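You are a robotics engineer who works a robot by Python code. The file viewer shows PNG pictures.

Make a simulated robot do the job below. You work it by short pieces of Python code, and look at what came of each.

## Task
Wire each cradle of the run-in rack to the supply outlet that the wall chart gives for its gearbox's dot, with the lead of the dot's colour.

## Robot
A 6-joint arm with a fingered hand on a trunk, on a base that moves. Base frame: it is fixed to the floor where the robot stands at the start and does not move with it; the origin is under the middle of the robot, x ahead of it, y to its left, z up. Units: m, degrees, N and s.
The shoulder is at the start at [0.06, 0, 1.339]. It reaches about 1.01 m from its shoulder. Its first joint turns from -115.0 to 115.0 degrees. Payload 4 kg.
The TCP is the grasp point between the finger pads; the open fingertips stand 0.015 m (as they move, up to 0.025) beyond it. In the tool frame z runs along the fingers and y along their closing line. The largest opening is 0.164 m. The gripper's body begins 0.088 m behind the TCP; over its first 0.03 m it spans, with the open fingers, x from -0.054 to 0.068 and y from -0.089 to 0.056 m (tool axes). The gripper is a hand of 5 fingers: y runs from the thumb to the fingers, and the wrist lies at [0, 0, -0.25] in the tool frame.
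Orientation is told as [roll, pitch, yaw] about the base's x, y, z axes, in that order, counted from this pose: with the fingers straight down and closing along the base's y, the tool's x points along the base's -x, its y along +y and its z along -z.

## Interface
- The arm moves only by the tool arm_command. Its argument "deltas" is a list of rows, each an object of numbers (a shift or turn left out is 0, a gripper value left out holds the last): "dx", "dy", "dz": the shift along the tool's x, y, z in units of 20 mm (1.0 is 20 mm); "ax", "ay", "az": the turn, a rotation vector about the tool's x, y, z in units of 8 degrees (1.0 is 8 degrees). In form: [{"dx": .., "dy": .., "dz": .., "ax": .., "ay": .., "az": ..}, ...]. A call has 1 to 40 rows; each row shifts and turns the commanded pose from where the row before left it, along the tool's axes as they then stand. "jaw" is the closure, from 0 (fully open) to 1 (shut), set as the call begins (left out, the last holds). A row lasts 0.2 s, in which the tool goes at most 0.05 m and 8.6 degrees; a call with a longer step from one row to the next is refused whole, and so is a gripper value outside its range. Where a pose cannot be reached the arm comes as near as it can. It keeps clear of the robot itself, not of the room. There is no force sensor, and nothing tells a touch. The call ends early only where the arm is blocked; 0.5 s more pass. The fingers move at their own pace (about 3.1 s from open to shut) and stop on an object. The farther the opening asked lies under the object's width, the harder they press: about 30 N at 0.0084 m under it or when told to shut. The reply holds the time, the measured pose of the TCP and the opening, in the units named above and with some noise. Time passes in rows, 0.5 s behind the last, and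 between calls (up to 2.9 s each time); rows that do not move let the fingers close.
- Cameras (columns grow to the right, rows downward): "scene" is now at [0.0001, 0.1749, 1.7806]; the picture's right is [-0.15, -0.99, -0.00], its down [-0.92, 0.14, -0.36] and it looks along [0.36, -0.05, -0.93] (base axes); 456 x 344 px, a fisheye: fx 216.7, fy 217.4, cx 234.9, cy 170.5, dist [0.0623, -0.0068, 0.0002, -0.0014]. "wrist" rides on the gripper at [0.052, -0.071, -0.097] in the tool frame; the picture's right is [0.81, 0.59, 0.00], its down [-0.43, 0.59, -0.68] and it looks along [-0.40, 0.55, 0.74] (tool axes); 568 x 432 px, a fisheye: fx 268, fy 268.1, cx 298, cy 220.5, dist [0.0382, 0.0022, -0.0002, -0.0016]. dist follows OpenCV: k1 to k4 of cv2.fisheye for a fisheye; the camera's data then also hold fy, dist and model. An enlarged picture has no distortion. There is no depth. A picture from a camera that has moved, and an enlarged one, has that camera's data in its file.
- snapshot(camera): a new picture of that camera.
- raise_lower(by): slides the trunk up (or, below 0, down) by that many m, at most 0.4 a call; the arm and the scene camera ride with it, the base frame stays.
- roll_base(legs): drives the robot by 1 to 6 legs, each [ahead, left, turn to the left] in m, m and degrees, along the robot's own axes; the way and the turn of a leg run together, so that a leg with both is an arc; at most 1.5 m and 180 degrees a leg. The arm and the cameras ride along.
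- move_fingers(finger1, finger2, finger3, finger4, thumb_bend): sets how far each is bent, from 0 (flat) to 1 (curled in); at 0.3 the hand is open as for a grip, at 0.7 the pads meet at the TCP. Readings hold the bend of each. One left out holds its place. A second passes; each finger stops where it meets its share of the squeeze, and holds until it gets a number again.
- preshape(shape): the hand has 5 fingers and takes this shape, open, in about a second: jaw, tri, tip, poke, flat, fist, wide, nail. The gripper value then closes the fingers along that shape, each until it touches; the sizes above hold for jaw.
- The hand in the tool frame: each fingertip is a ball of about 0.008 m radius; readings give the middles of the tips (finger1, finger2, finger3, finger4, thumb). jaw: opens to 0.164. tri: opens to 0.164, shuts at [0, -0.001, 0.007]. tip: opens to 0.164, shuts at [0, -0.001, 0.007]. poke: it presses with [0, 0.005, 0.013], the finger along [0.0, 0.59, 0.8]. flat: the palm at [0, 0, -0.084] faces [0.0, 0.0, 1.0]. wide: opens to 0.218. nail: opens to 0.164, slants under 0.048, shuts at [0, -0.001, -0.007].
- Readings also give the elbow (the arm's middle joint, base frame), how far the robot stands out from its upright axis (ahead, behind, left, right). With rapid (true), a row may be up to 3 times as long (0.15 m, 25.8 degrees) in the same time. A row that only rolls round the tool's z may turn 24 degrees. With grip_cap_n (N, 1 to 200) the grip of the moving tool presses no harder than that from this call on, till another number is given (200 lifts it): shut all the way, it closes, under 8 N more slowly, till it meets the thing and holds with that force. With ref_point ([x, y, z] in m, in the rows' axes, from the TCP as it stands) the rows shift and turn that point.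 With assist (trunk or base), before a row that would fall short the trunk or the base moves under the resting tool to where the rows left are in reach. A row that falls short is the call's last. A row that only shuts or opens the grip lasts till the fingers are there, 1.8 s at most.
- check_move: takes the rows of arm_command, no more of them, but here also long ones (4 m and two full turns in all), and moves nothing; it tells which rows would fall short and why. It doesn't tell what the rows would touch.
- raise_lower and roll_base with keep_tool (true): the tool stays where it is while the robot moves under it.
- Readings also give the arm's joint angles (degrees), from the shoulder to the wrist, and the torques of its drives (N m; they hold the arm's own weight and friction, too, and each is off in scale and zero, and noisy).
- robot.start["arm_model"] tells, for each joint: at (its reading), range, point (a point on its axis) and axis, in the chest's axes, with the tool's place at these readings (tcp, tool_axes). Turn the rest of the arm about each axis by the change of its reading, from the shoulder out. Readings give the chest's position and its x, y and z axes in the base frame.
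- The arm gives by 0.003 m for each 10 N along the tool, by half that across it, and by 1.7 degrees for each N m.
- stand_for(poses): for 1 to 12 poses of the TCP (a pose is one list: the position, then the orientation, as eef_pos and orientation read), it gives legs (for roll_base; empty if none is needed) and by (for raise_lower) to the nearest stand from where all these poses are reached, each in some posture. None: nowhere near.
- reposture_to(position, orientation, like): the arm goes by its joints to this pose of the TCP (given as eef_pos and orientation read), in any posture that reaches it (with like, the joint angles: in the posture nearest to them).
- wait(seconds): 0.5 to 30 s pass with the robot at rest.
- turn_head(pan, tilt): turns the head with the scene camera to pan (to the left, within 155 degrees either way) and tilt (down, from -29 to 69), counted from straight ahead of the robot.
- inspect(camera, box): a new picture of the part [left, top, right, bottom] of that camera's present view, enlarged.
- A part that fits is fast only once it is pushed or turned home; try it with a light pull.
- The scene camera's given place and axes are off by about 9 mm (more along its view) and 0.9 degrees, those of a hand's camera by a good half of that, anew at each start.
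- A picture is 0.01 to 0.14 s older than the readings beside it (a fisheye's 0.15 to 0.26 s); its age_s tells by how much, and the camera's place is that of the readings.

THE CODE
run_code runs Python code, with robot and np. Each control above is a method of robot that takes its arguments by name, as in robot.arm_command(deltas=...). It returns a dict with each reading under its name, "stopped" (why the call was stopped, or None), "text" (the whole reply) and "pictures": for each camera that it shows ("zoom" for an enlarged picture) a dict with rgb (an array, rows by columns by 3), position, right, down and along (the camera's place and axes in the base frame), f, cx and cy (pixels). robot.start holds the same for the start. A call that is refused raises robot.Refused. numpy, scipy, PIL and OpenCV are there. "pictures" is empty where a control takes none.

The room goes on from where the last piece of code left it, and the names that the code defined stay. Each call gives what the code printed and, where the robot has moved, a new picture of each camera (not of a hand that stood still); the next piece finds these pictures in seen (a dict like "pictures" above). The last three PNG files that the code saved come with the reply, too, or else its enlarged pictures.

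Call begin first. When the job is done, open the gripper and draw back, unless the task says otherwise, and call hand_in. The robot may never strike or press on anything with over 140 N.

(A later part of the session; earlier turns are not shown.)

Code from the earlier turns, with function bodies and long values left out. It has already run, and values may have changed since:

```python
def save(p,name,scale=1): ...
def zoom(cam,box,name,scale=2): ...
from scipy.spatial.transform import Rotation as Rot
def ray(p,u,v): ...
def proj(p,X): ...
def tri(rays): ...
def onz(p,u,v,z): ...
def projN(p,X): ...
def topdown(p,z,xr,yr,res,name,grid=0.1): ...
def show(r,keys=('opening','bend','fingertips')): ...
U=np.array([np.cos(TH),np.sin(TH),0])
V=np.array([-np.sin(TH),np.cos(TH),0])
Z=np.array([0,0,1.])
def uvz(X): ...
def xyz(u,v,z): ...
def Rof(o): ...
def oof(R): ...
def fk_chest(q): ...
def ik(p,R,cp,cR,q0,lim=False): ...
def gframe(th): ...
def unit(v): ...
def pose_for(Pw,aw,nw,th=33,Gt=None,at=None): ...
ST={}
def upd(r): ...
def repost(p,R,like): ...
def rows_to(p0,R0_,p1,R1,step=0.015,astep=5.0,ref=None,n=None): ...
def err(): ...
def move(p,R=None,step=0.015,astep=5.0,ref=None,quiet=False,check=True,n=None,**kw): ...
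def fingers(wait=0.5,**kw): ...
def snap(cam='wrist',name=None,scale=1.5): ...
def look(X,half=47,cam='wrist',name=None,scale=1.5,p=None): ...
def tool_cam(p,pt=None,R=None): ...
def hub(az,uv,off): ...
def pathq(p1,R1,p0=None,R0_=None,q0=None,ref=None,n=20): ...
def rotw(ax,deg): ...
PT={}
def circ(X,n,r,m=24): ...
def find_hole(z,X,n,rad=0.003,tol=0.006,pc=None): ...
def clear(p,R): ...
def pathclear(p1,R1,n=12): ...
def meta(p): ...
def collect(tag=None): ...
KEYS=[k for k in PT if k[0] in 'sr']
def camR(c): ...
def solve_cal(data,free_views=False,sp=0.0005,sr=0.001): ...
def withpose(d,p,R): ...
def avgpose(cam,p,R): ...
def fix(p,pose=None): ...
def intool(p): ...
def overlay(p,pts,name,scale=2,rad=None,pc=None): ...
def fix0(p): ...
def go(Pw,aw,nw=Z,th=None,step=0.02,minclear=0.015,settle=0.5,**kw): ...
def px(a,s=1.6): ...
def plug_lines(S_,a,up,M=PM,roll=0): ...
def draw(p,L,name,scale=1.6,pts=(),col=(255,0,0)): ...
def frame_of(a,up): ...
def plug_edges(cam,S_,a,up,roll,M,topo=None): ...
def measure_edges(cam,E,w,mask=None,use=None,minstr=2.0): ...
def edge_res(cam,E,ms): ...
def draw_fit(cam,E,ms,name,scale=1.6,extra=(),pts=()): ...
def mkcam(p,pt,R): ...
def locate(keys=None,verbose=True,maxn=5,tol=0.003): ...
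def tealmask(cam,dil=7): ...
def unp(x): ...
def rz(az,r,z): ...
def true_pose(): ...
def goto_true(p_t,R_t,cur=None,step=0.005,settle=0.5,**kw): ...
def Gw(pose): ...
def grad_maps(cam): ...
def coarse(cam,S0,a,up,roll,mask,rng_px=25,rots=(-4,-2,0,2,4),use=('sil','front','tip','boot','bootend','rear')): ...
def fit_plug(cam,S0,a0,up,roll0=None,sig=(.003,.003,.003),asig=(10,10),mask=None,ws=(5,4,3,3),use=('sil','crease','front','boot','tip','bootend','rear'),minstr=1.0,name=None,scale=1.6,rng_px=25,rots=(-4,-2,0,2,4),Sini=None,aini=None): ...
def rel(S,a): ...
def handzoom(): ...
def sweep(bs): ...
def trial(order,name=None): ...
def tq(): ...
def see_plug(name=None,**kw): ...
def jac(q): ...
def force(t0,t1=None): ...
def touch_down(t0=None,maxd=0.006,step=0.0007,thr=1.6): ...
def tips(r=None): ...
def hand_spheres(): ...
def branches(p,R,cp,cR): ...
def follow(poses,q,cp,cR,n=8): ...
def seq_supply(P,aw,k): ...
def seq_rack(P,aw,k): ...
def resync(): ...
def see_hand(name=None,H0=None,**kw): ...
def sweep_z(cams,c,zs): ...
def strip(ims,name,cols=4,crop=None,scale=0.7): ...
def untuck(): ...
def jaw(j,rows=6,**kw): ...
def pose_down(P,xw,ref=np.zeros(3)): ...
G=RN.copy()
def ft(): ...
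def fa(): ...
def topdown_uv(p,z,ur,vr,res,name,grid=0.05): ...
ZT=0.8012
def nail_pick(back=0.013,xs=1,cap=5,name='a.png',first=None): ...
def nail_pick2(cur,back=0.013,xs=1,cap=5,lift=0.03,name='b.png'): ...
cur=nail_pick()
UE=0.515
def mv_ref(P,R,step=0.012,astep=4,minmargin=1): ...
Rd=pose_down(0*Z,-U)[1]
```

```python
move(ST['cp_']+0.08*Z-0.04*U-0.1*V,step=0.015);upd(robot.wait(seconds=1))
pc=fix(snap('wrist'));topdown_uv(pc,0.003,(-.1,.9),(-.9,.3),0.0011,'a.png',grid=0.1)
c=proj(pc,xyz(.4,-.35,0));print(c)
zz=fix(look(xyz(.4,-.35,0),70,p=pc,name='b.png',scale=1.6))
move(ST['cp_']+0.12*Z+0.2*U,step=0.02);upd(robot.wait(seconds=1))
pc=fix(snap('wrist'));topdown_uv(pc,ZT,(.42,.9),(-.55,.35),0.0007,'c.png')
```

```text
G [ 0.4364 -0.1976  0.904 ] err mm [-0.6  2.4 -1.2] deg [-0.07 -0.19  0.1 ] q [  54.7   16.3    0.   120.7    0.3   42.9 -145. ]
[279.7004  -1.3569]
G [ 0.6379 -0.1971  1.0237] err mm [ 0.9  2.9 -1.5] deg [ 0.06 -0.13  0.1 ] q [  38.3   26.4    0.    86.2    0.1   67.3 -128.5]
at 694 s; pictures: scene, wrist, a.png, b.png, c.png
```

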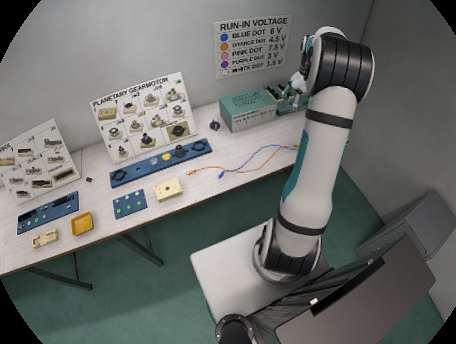

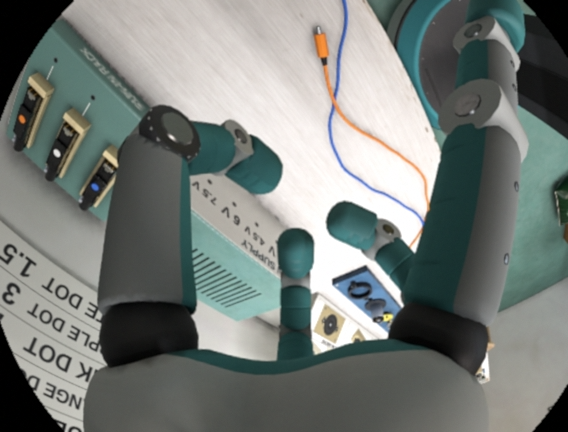

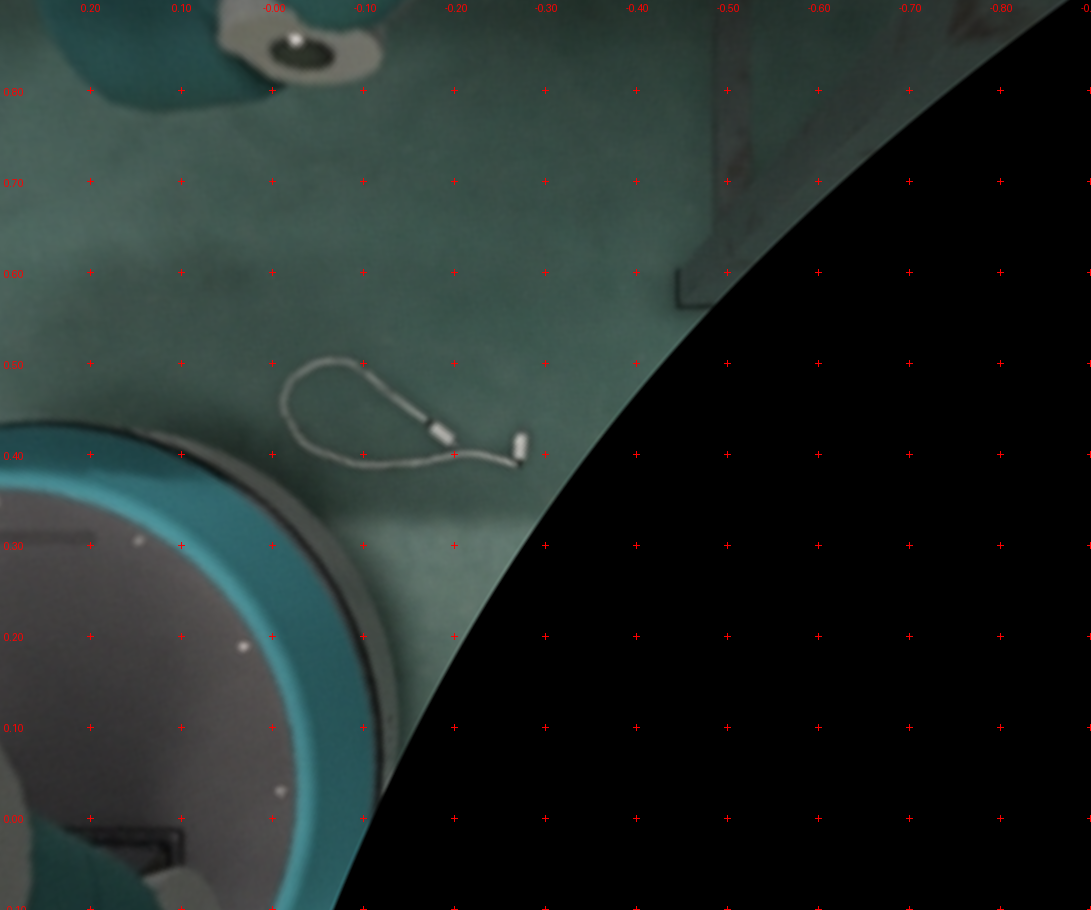

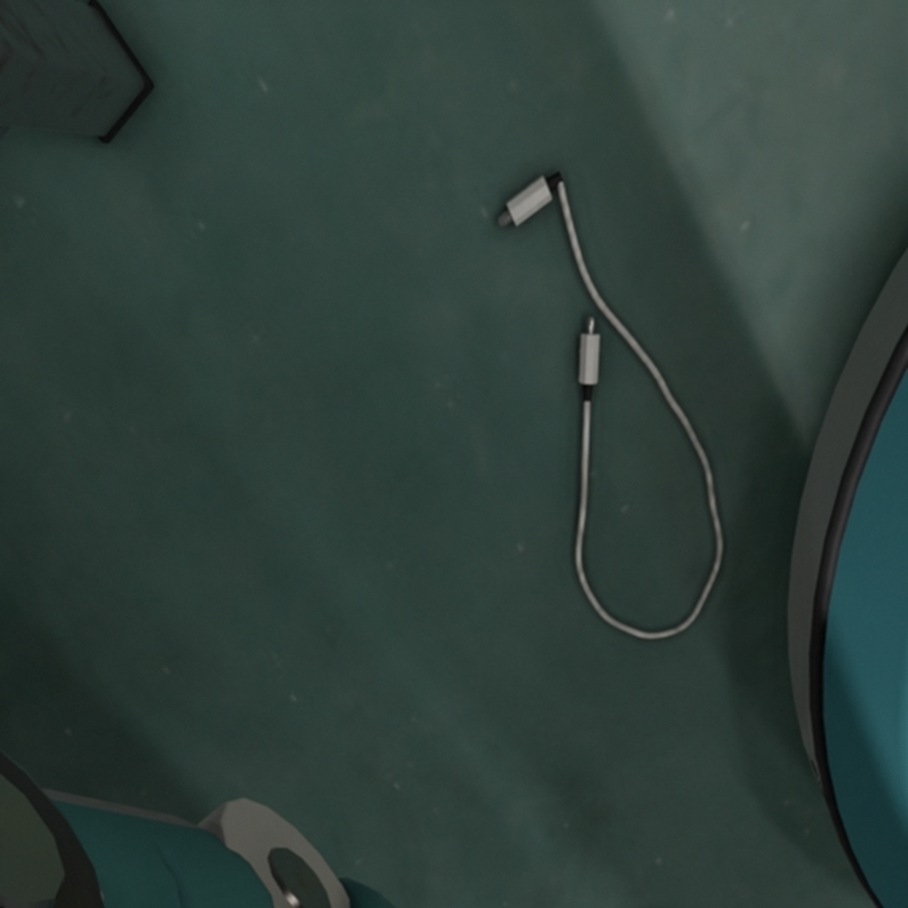

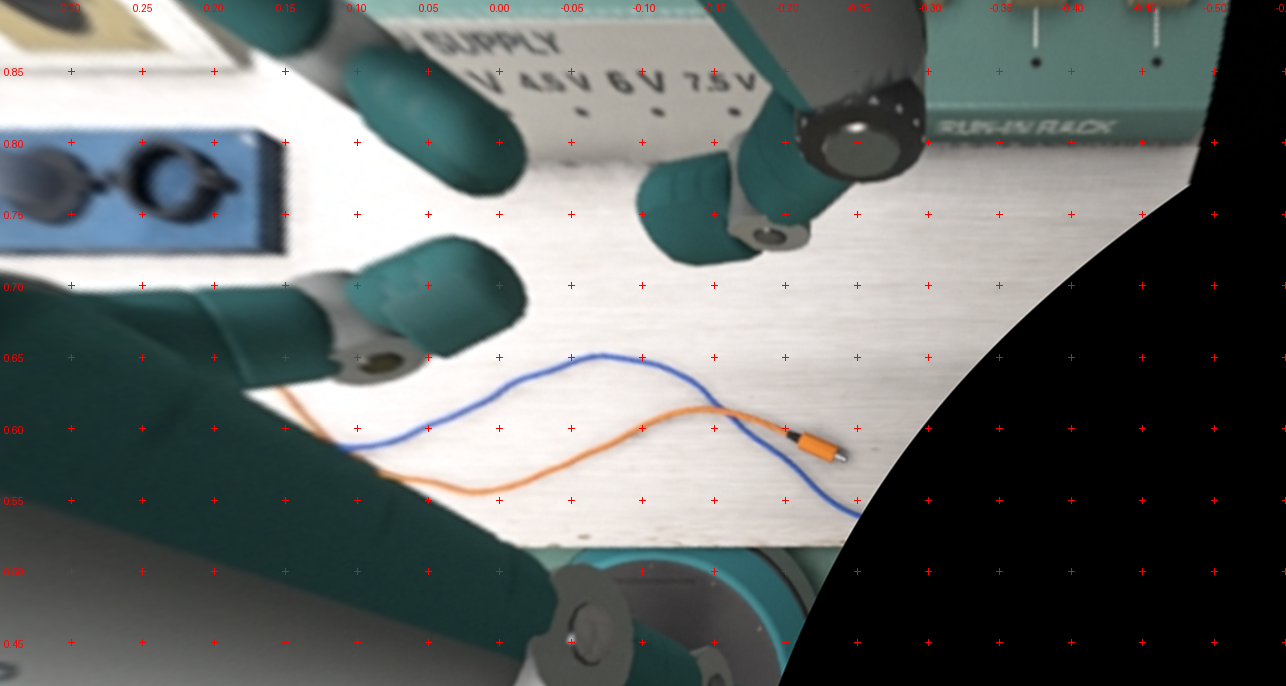

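```python
r=jaw(0.85,3,grip_cap_n=200)
aA=unit(xyz(-.63,-.77,0))
mv_ref(xyz(.50,-.19,1.02),pose_down(0*Z,xyz(-.3,1,0))[1],step=0.02,astep=6)
mv_ref(xyz(.38,-.19,0.92),pose_down(0*Z,-aA)[1],step=0.02,astep=6)
print(uvz(ST['r']['elbow']),ST['r']['trunk travel left (down, up)'])
def trunk(by):
    z0=ST['cp'][2];r=upd(robot.raise_lower(by=by));ST['cp_']=ST['cp_']+by*Z;print('trunk',ST['cp'][2].round(3),err(),uvz(r['elbow']));return r
trunk(-0.3);trunk(-0.22)
upd(robot.turn_head(pan=-55,tilt=55))
```

```text
G [ 0.4988 -0.1886  1.019 ] err mm [-1.2  1.4 -1. ] deg [ 0.09 -0.1   0.  ] q [ 47.9  10.8   0.  108.8   0.2  60.4 -64.6]
G [ 0.3777 -0.1874  0.9184] err mm [-2.3  2.7 -1.6] deg [ 0.33 -0.15  0.19] q [ 60.8  10.1   0.  126.7   0.4  43.3 -21.9]
[0.2318 0.0762 1.4324] [-0.617, 0.373]
trunk 0.79 (array([-1.1794,  2.3749, -0.7   ]), array([ 0.2747, -0.0672,  0.2898])) [0.2316 0.0751 1.129 ]
trunk 0.57 (array([-0.9794,  1.4749, -0.6   ]), array([ 0.2747, -0.0672,  0.2898])) [0.2281 0.0751 0.9074]
at 709 s; pictures: scene, wrist
```

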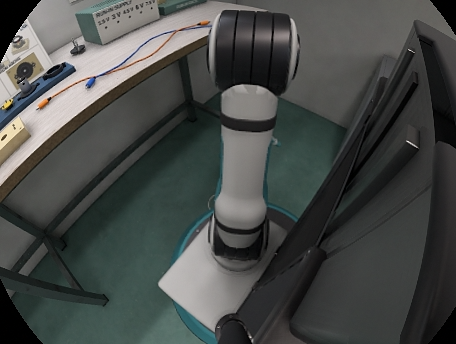

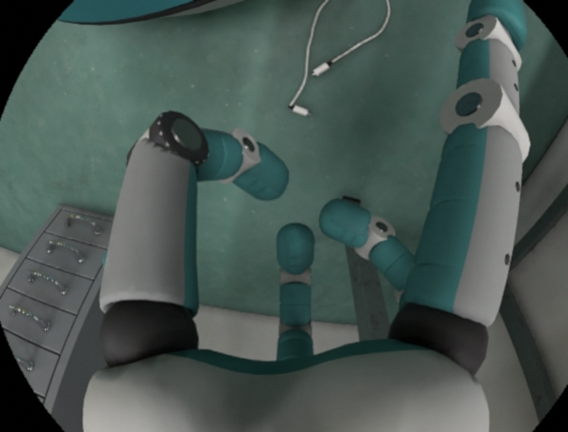

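```python
mv_ref(xyz(.42,-.19,0.12),pose_down(0*Z,-aA)[1],step=0.02);upd(robot.wait(seconds=0.5));print(uvz(ST['r']['elbow']))
pc=fix(snap());topdown_uv(pc,0.006,(.33,.53),(-.33,-.03),0.0003,'a.png',grid=0.02)
zA=fix(look(xyz(.425,-.185,.006),50,p=pc,name='b.png',scale=1.6))
zB=fix(look(xyz(.405,-.27,.006),50,p=pc,name='c.png',scale=1.6))
```

```text
G [ 0.4188 -0.1906  0.1188] err mm [-1.2 -0.5 -1.2] deg [ 0.27 -0.07  0.29] q [ 56.   53.4   0.  114.7   0.9  12.  -17.9]
[ 0.3541 -0.0911  0.7505]
at 714 s; pictures: scene, wrist, a.png, b.png, c.png
```

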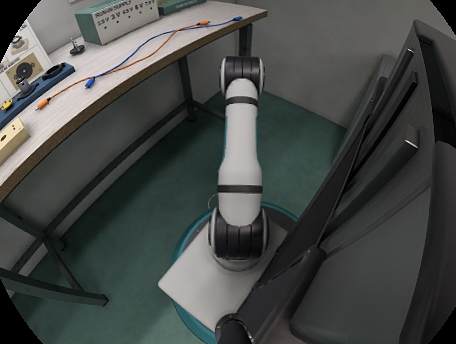

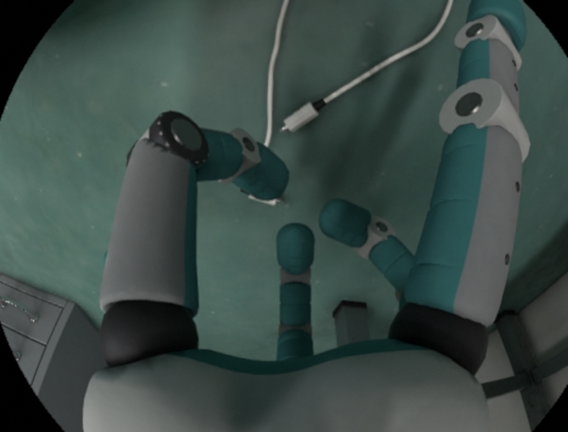

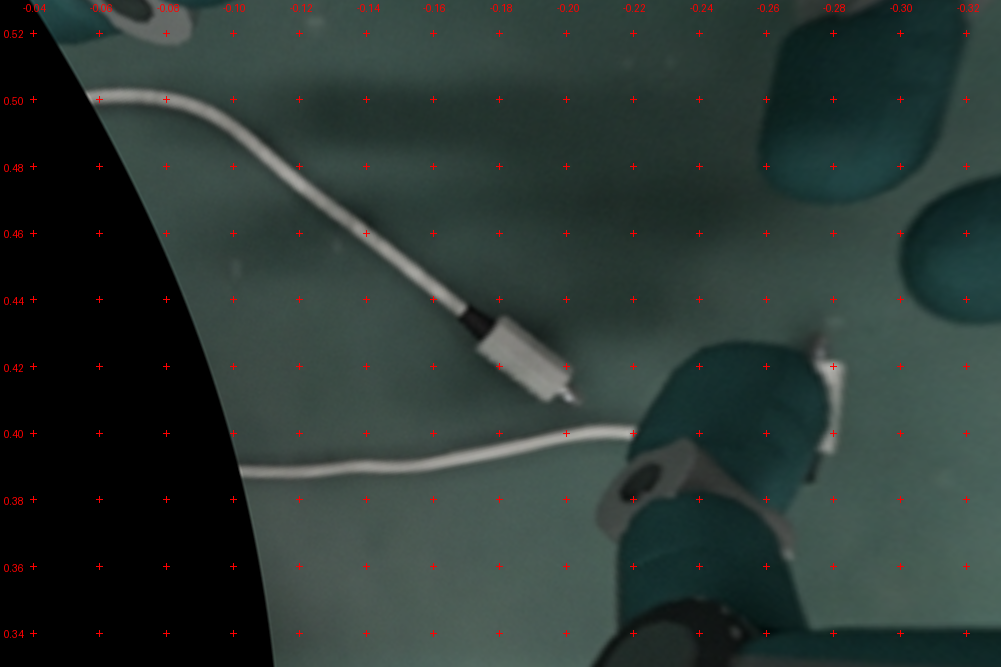

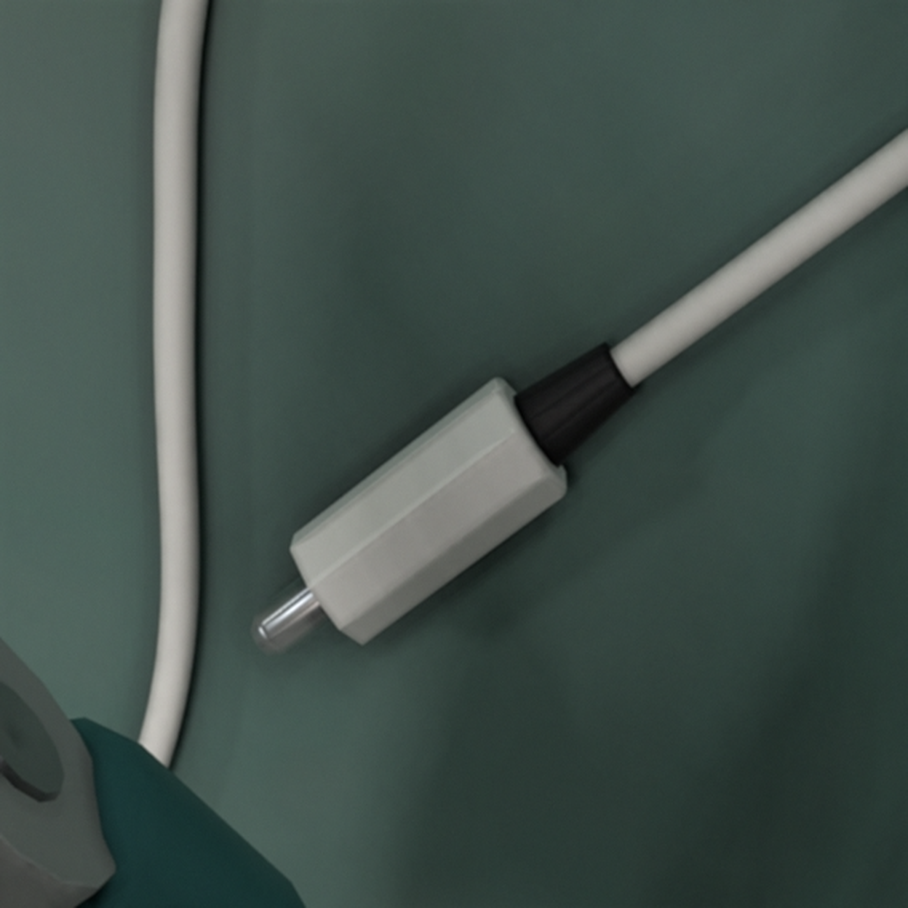

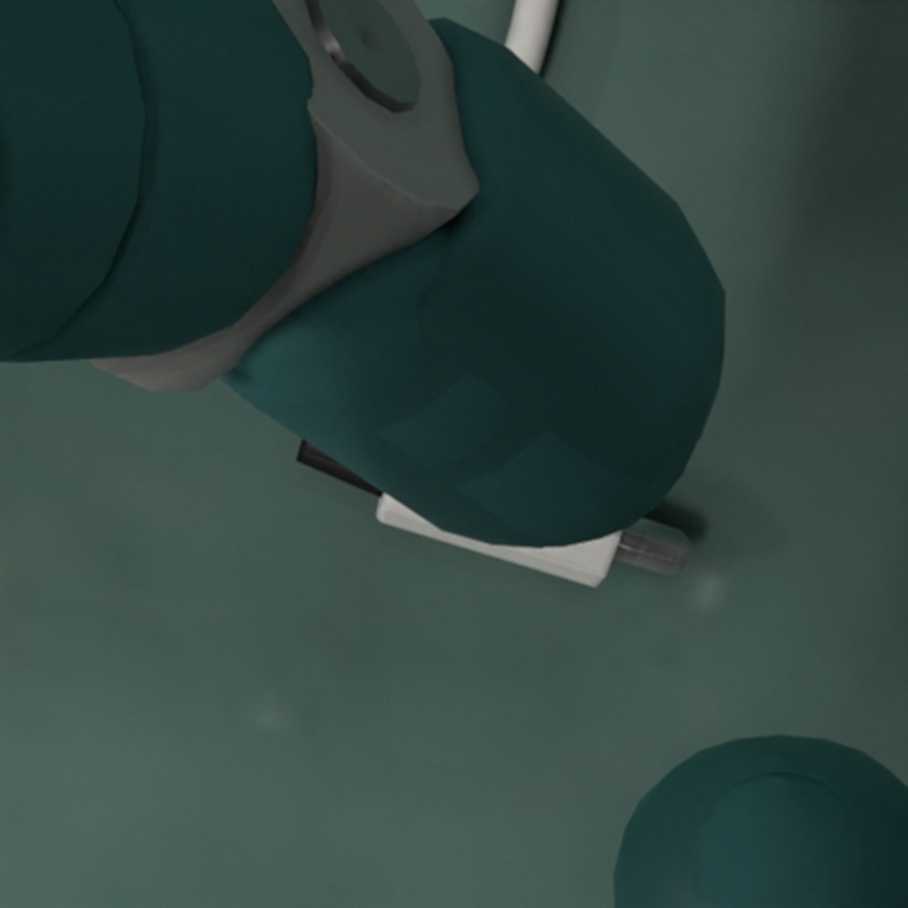

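```python
trunk(-0.07)
ZP_T=0.807;ZP=0.006
PL=dict(S=xyz(.414,-.1985,ZP),a=unit(xyz(-.60,-.80,0)),roll=None)
cur=nail_pick(xs=-1);print(uvz(ST['r']['elbow']))
```

```text
trunk 0.501 (array([-1.5617,  2.8929, -2.6   ]), array([ 0.2747, -0.0672,  0.2898])) [ 0.3508 -0.0895  0.6789]
G [ 0.4202 -0.1867  0.0383] err mm [-1.6  1.4 -2.7] deg [ 0.28 -0.06  0.07] q [ 55.6  55.    0.  114.    0.8  11.2 -19.4]
plug [ 0.4141 -0.1961  0.006 ] [-0.6018 -0.7986 -0.0109] score 49.9 99 [-2.67  1.56  2.11] [-0.6  0.1]
[ 0.3529 -0.0956  0.6729]
at 716 s; pictures: scene, wrist, a.png
```

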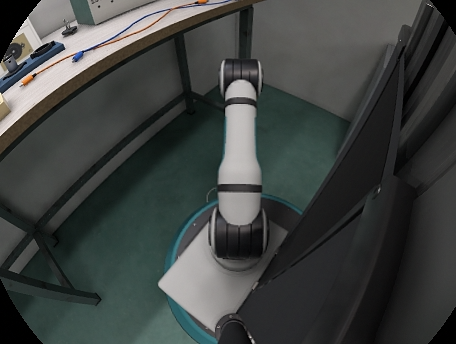

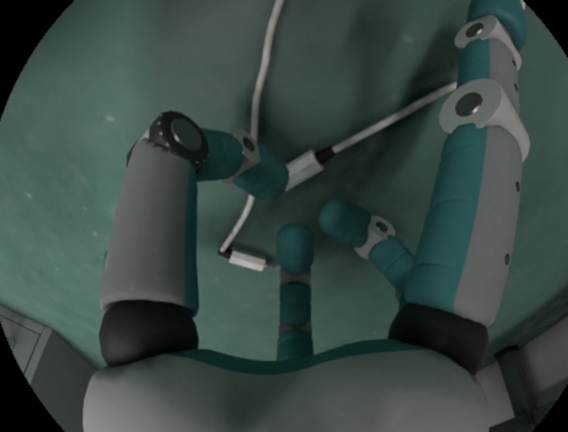

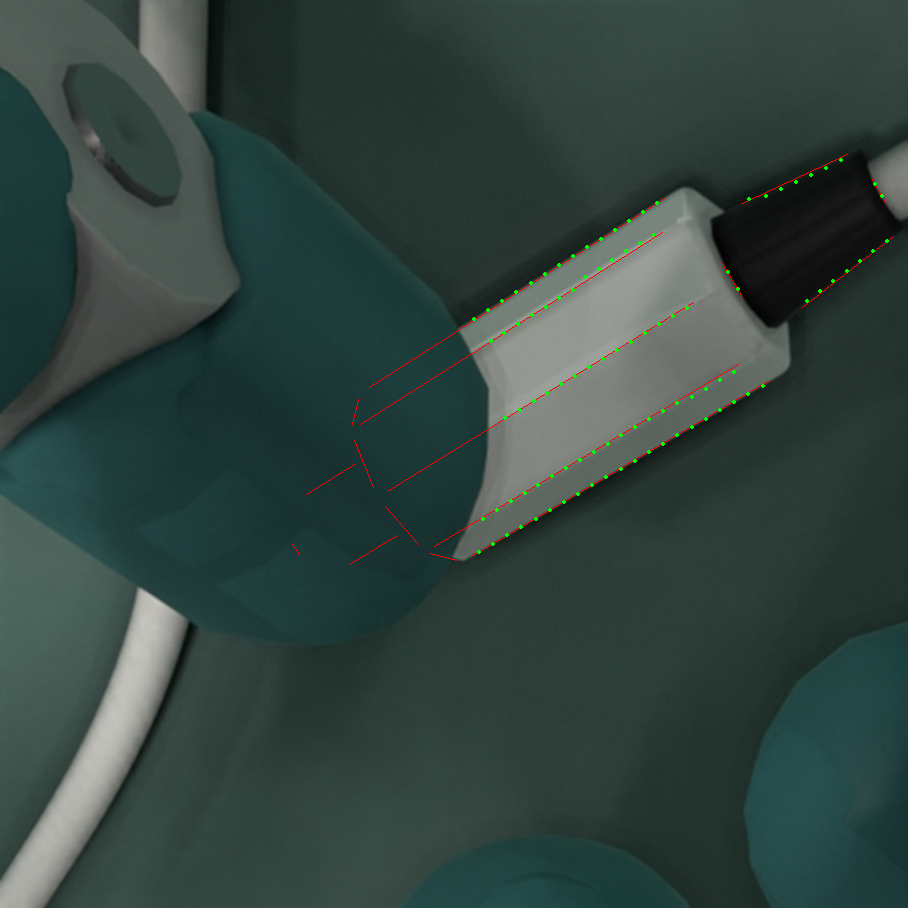

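```python
ZP=0.007;PL['S'][2]=ZP
nail_pick2(cur,xs=-1,lift=0.06)
```

```text
plug [ 0.4142 -0.196   0.007 ] [-0.6038 -0.7971 -0.0079] score 41.5 80 [-0.45  0.54  0.34] [-0.5  0.1]
G [ 0.4235 -0.1854  0.0111] err mm [-0.9  0.5 -2.2] deg [0.09 0.14 0.11] q [ 54.8  59.4   0.  111.5  -2.2   9.  -15.6]
1.0 cmd z 0.0123 [ 0.4228 -0.1854  0.0101] [-0.3  0.4  1.3] [ 0.46 -0.01 -0.11]
2.0 cmd z 0.0113 [ 0.4221 -0.1854  0.0086] [-0.6  0.2  0.8] [ 0.22  0.05 -0.1 ]
3.0 cmd z 0.0103 [ 0.4221 -0.186   0.0072] [-0.8 -0.2  0.7] [ 0.11  0.08 -0.09]
4.0 cmd z 0.0093 [ 0.4222 -0.186   0.0069] [-0.8 -0.3  1.8] [ 0.73  0.08 -0.06]
0.0117 [[8.3, 11.8, -8.7], [-7.7, 11.4, -7.9], [0.5, -14.0, -7.0]] [-1.3  0.4  5.2]
G [ 0.4234 -0.1831  0.0652] err mm [-0.9  2.8 -4.1] deg [0.09 0.14 0.01] q [ 54.7  50.5   0.  116.7  -1.6  12.7 -16.1]
0.0116 [[8.1, 11.6, -7.9], [-7.7, 11.4, -7.9], [0.1, -12.6, -7.9]]
at 727 s; pictures: scene, wrist, b.png
```

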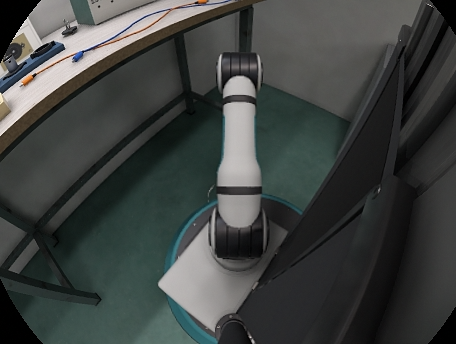

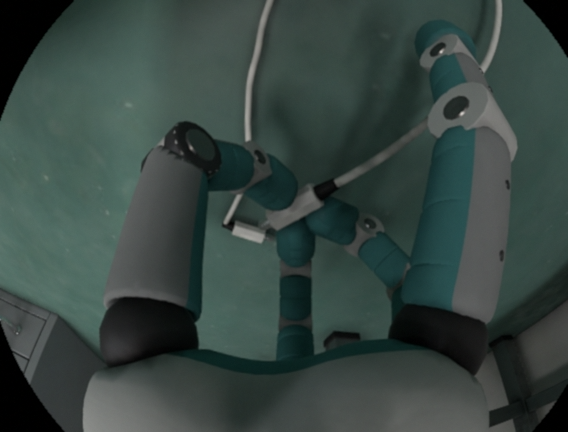

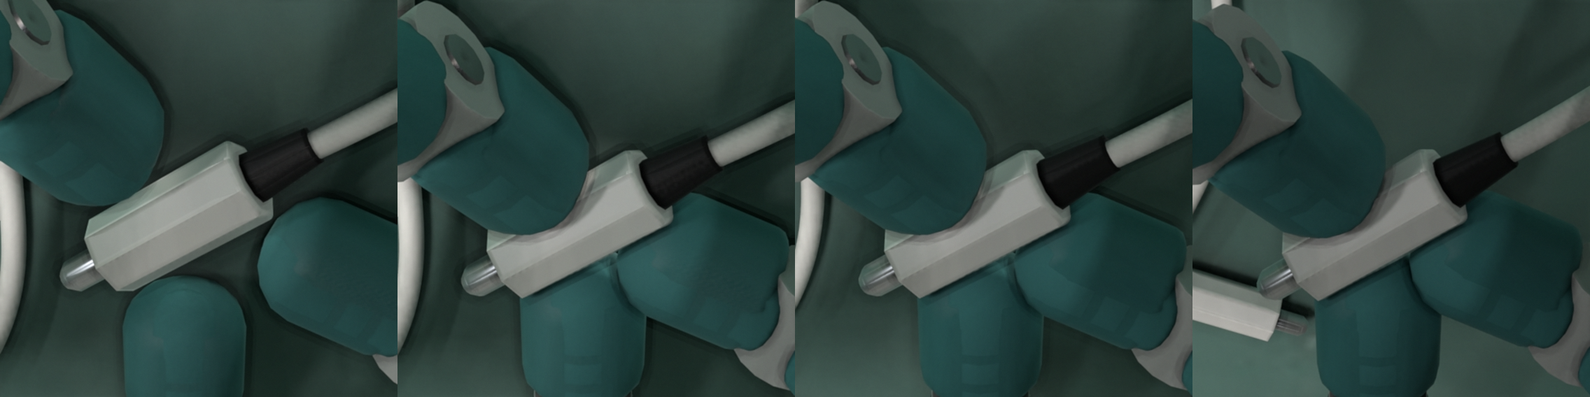

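```python
r=jaw(1.0,2,grip_cap_n=13)
Rh=ST['cR_'].copy()
mv_ref(xyz(.41,-.20,0.20),Rh,step=0.012)
mv_ref(xyz(.385,-.22,0.38),Rh,step=0.012);print(ST['r']['opening'])
trunk(0.3);upd(robot.wait(seconds=1));print(ST['r']['opening']);snap('wrist','a.png')
trunk(0.3);upd(robot.wait(seconds=1));print(ST['r']['opening']);snap('wrist','b.png')
```

```text
G [ 0.4092 -0.1998  0.1976] err mm [-0.8  0.2 -2.4] deg [0.09 0.14 0.01] q [ 57.5  30.7   0.  122.5  -0.8  26.6 -19.7]
G [ 0.3839 -0.2191  0.3765] err mm [-1.1  0.9 -3.5] deg [0.09 0.14 0.01] q [ 61.7   9.3   0.  119.7  -0.4  50.9 -24.4]
0.0114
trunk 0.797 (array([-0.8598,  2.2014, -6.302 ]), array([0.0941, 0.137 , 0.0069])) [0.2241 0.0814 1.1411]
0.0114
trunk 1.097 (array([-0.4598,  2.4014, -5.502 ]), array([0.0941, 0.137 , 0.0069])) [0.227  0.0813 1.4397]
0.0114
at 745 s; pictures: scene, wrist, a.png, b.png
```

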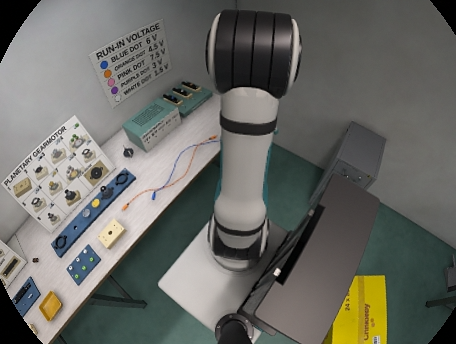

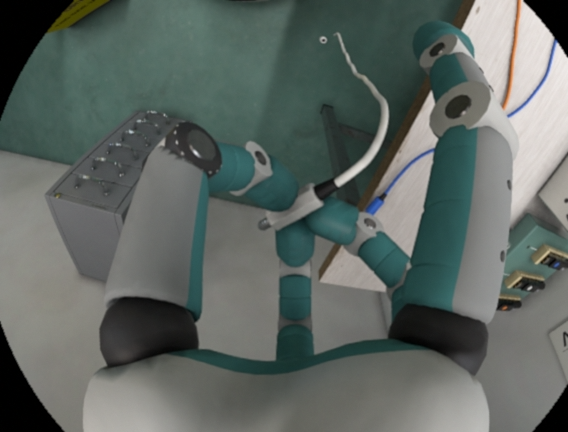

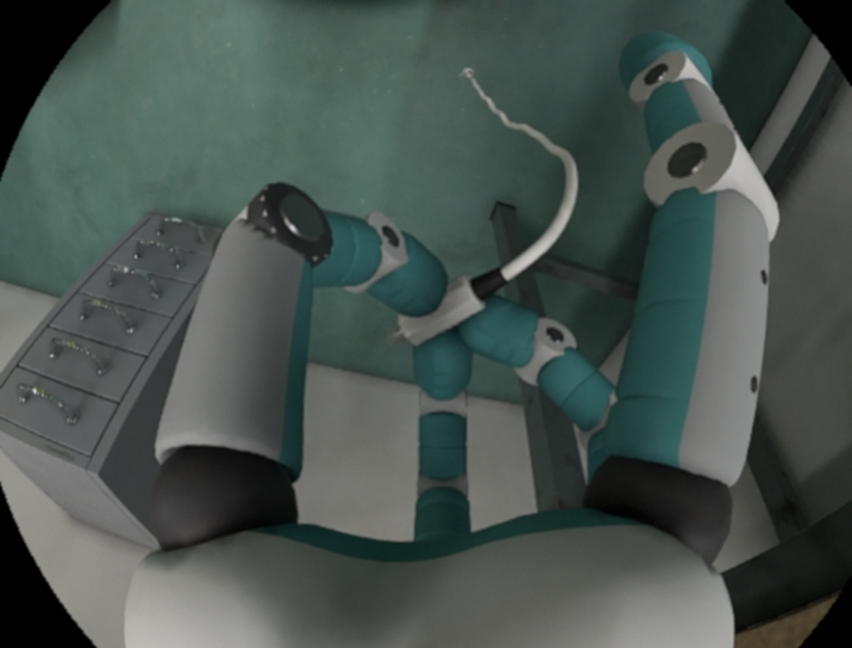

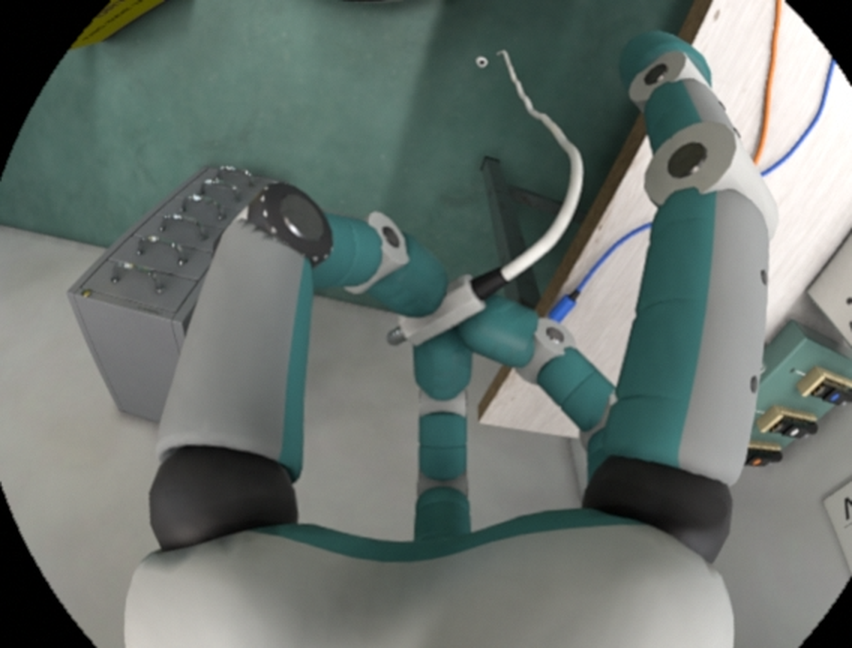

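```python
ims=[]
for i in range(8):
    upd(robot.wait(seconds=[0.5,0.5,0.5,0.5,5,0.5,10,0.5][i]))
    ims.append(robot.inspect(camera='wrist',box=[285,10,365,90])['pictures']['zoom'])
strip(ims,'a.png')
```

```text
at 766 s; pictures: scene, wrist, a.png
```

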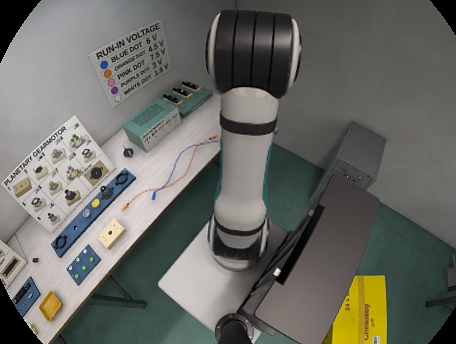

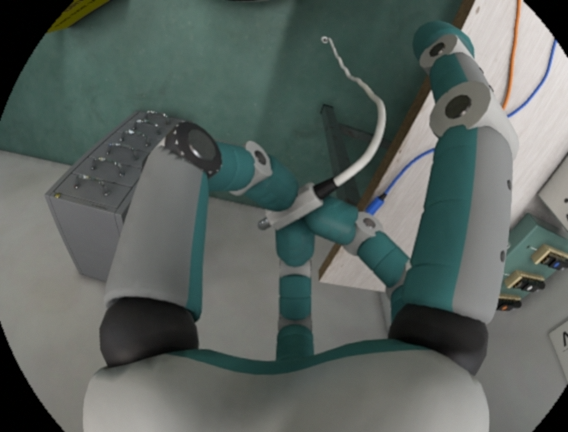

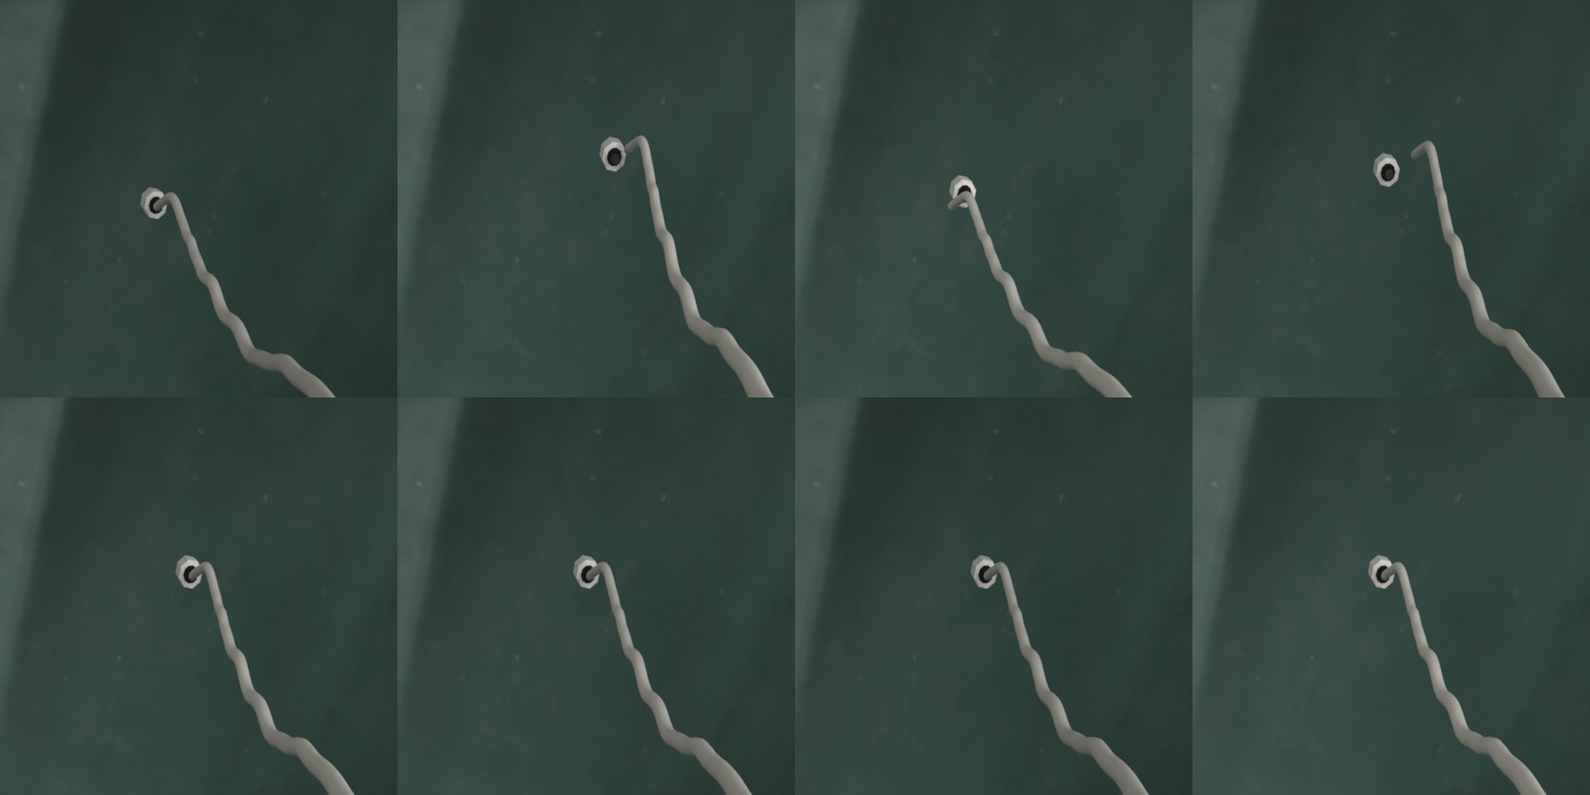

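```python
trunk(0.36)
r=upd(robot.roll_base(legs=[[0,-0.36,0]]));print(r['robot x, y, heading'],uvz(ST['cp']));upd(robot.wait(seconds=1));resync()
print(uvz(Gw(true_pose())),ST['q'],ST['r']['opening'])
def R_hang(tilt=20):
    return rotw(-V,tilt)@pose_down(0*Z,rotw(Z,-54)@U)[1]
Rn=R_hang()
Rmid=Rot.from_rotvec(0.5*Rot.from_matrix(Rn@ST['cR_'].T).as_rotvec()).as_matrix()@ST['cR_']
for P_,R_ in [(xyz(.42,-.50,1.40),Rmid),(xyz(.44,-.40,1.45),Rn)]:
    print(pathq(P_-R_@G,R_,ref=G))
print(ik(xyz(.80,-.33,1.40)-Rn@G,Rn,ST['cp'],ST['cR'],[15,20,0,80,0,50,120]))
```

```text
trunk 1.458 (array([ 0.1402,  2.1014, -6.602 ]), array([0.0941, 0.137 , 0.0069])) [0.2253 0.0788 1.7998]
[0.0482, -0.2221, -19.6] [ 0.1209 -0.1998  1.4584]
[ 0.3854 -0.5771  1.3354] [ 61.6   9.    0.  119.6  -0.4  51.2 -24.3] 0.0112
{'q': array([ 58.9841,  -3.5878,   0.    , 124.5452,  12.8222,  58.925 ,  24.5221]), 'margin': np.float64(14.41216350689211), 'j6': np.float64(51.88578192010619), 'jump': np.float64(2.5938468331404323)}
{'q': array([ 49.8795, -25.9047,   0.    , 137.8443,  18.3403,  56.2462,  85.5203]), 'margin': np.float64(-7.904705679305291), 'j6': np.float64(52.35042962682889), 'jump': np.float64(7.3722738337906435)}
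(array([ 14.4018,  22.5024,   0.    ,  93.39  ,   6.9153,  44.891 , 125.5931]), np.float64(9.388068965305141e-07))
at 774 s; pictures: scene, wrist
```

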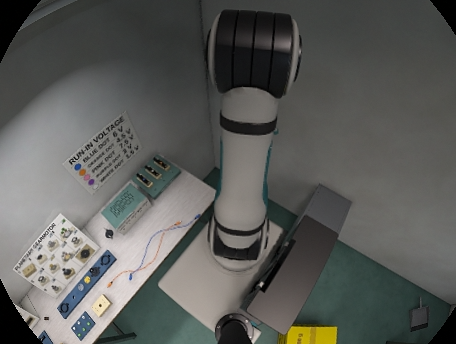

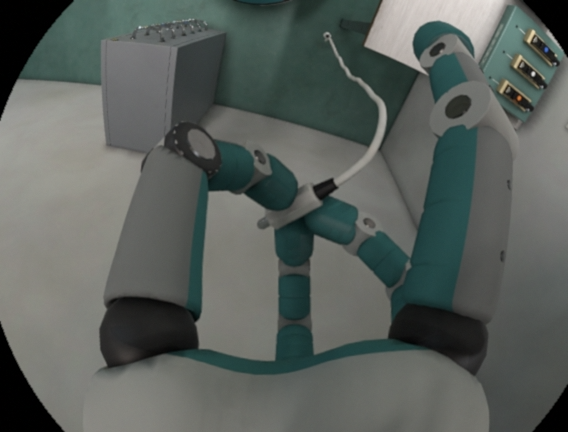

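```python
mv_ref(xyz(.44,-.58,1.45),Rmid,step=0.012,astep=3)
mv_ref(xyz(.70,-.36,1.46),Rn,step=0.010,astep=3)
upd(robot.turn_head(pan=-20,tilt=50));upd(robot.wait(seconds=8));print(ST['r']['opening'])
snap('wrist','a.png',2);snap('scene','b.png',2)
```

```text
G [ 0.4409 -0.5799  1.4501] err mm [0.9 0.1 0.1] deg [ 0.09 -0.2   0.22] q [ 62.1   5.5   0.  106.8  11.9  67.9  23.4]
G [ 0.6997 -0.3588  1.4599] err mm [-0.2  1.2 -0.1] deg [-0.22 -0.35  0.14] q [ 21.2   5.7   0.  106.5   9.7  49.1 117.5]
0.0105
at 797 s; pictures: scene, wrist, a.png, b.png
```

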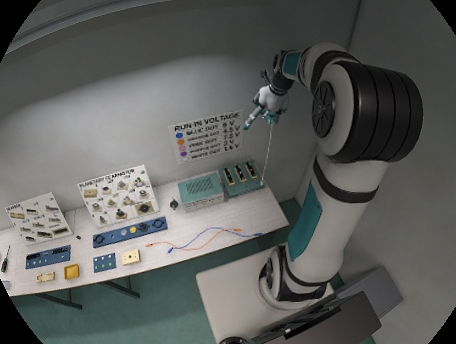

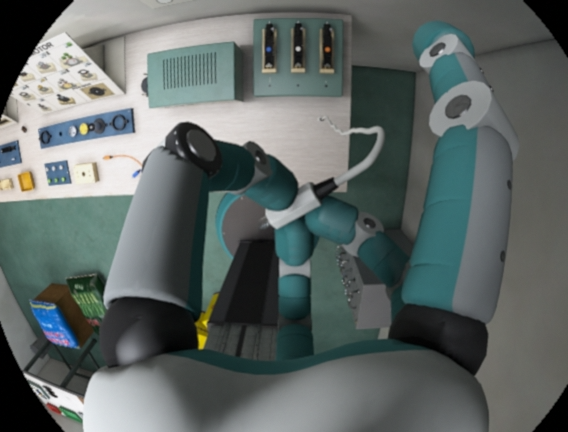

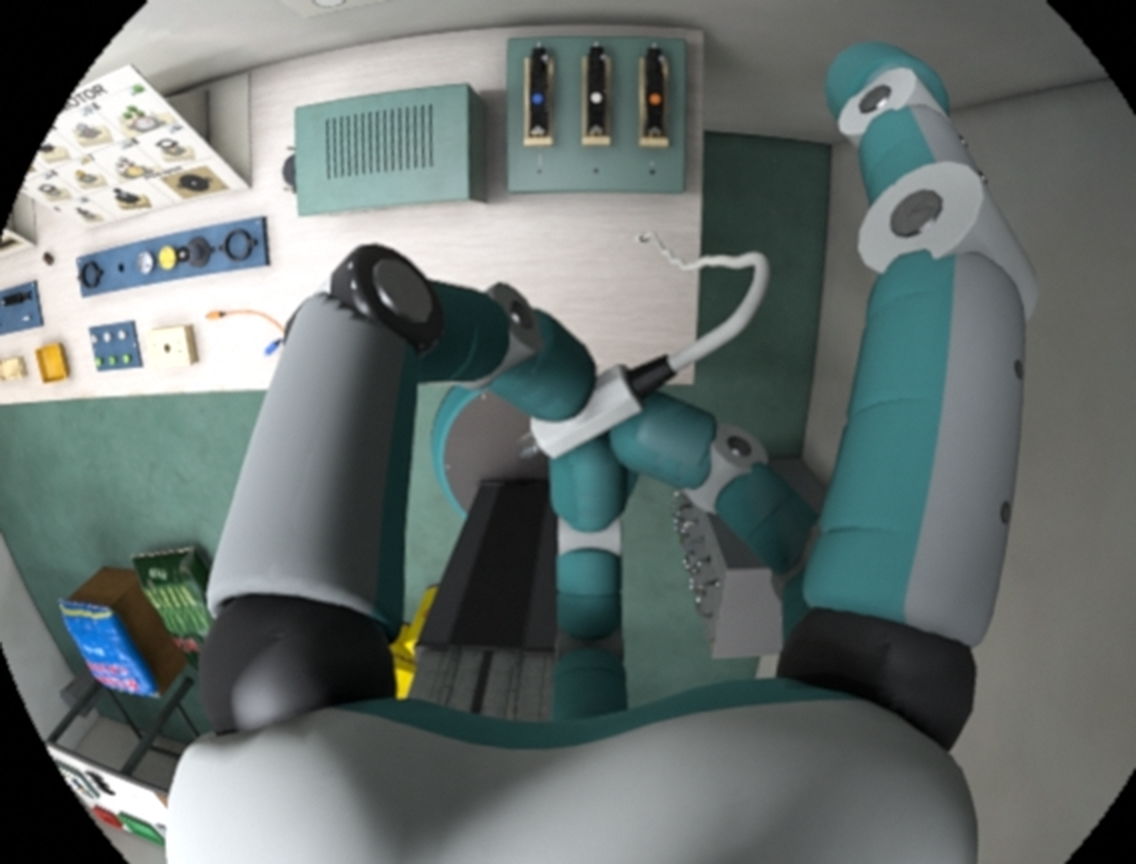

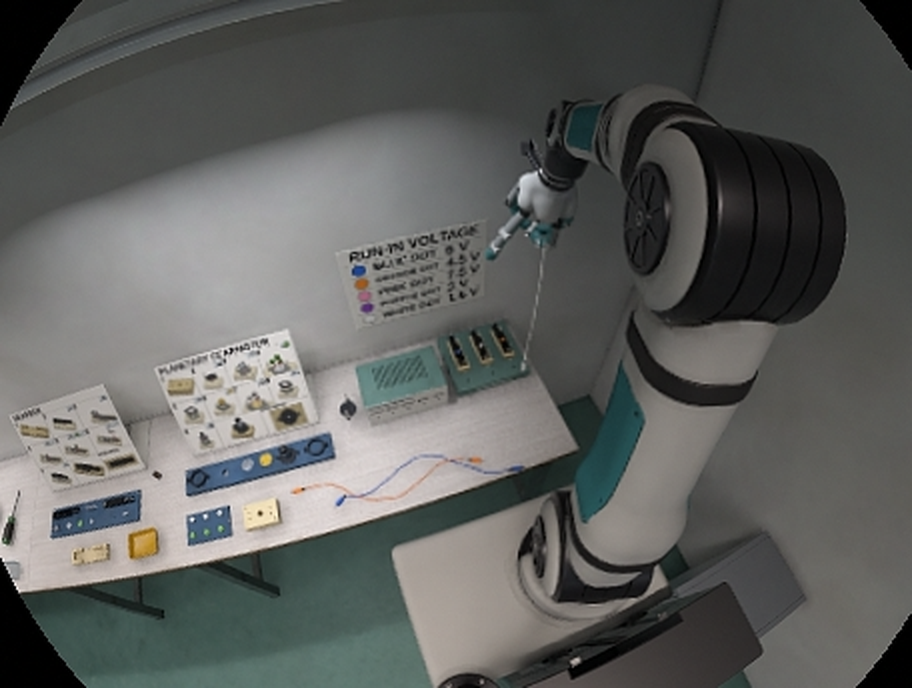

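```python
zw=fix(robot.inspect(camera='wrist',box=[255,50,350,145])['pictures']['zoom']);overlay(zw,[PT[k] for k in('r1','r2','r3')],'a.png',1.6)
zs_=robot.inspect(camera='scene',box=[215,150,280,215])['pictures']['zoom'];overlay(zs_,[PT[k] for k in KEYS],'b.png',2)
```

```text
at 797 s; pictures: a.png, b.png
```

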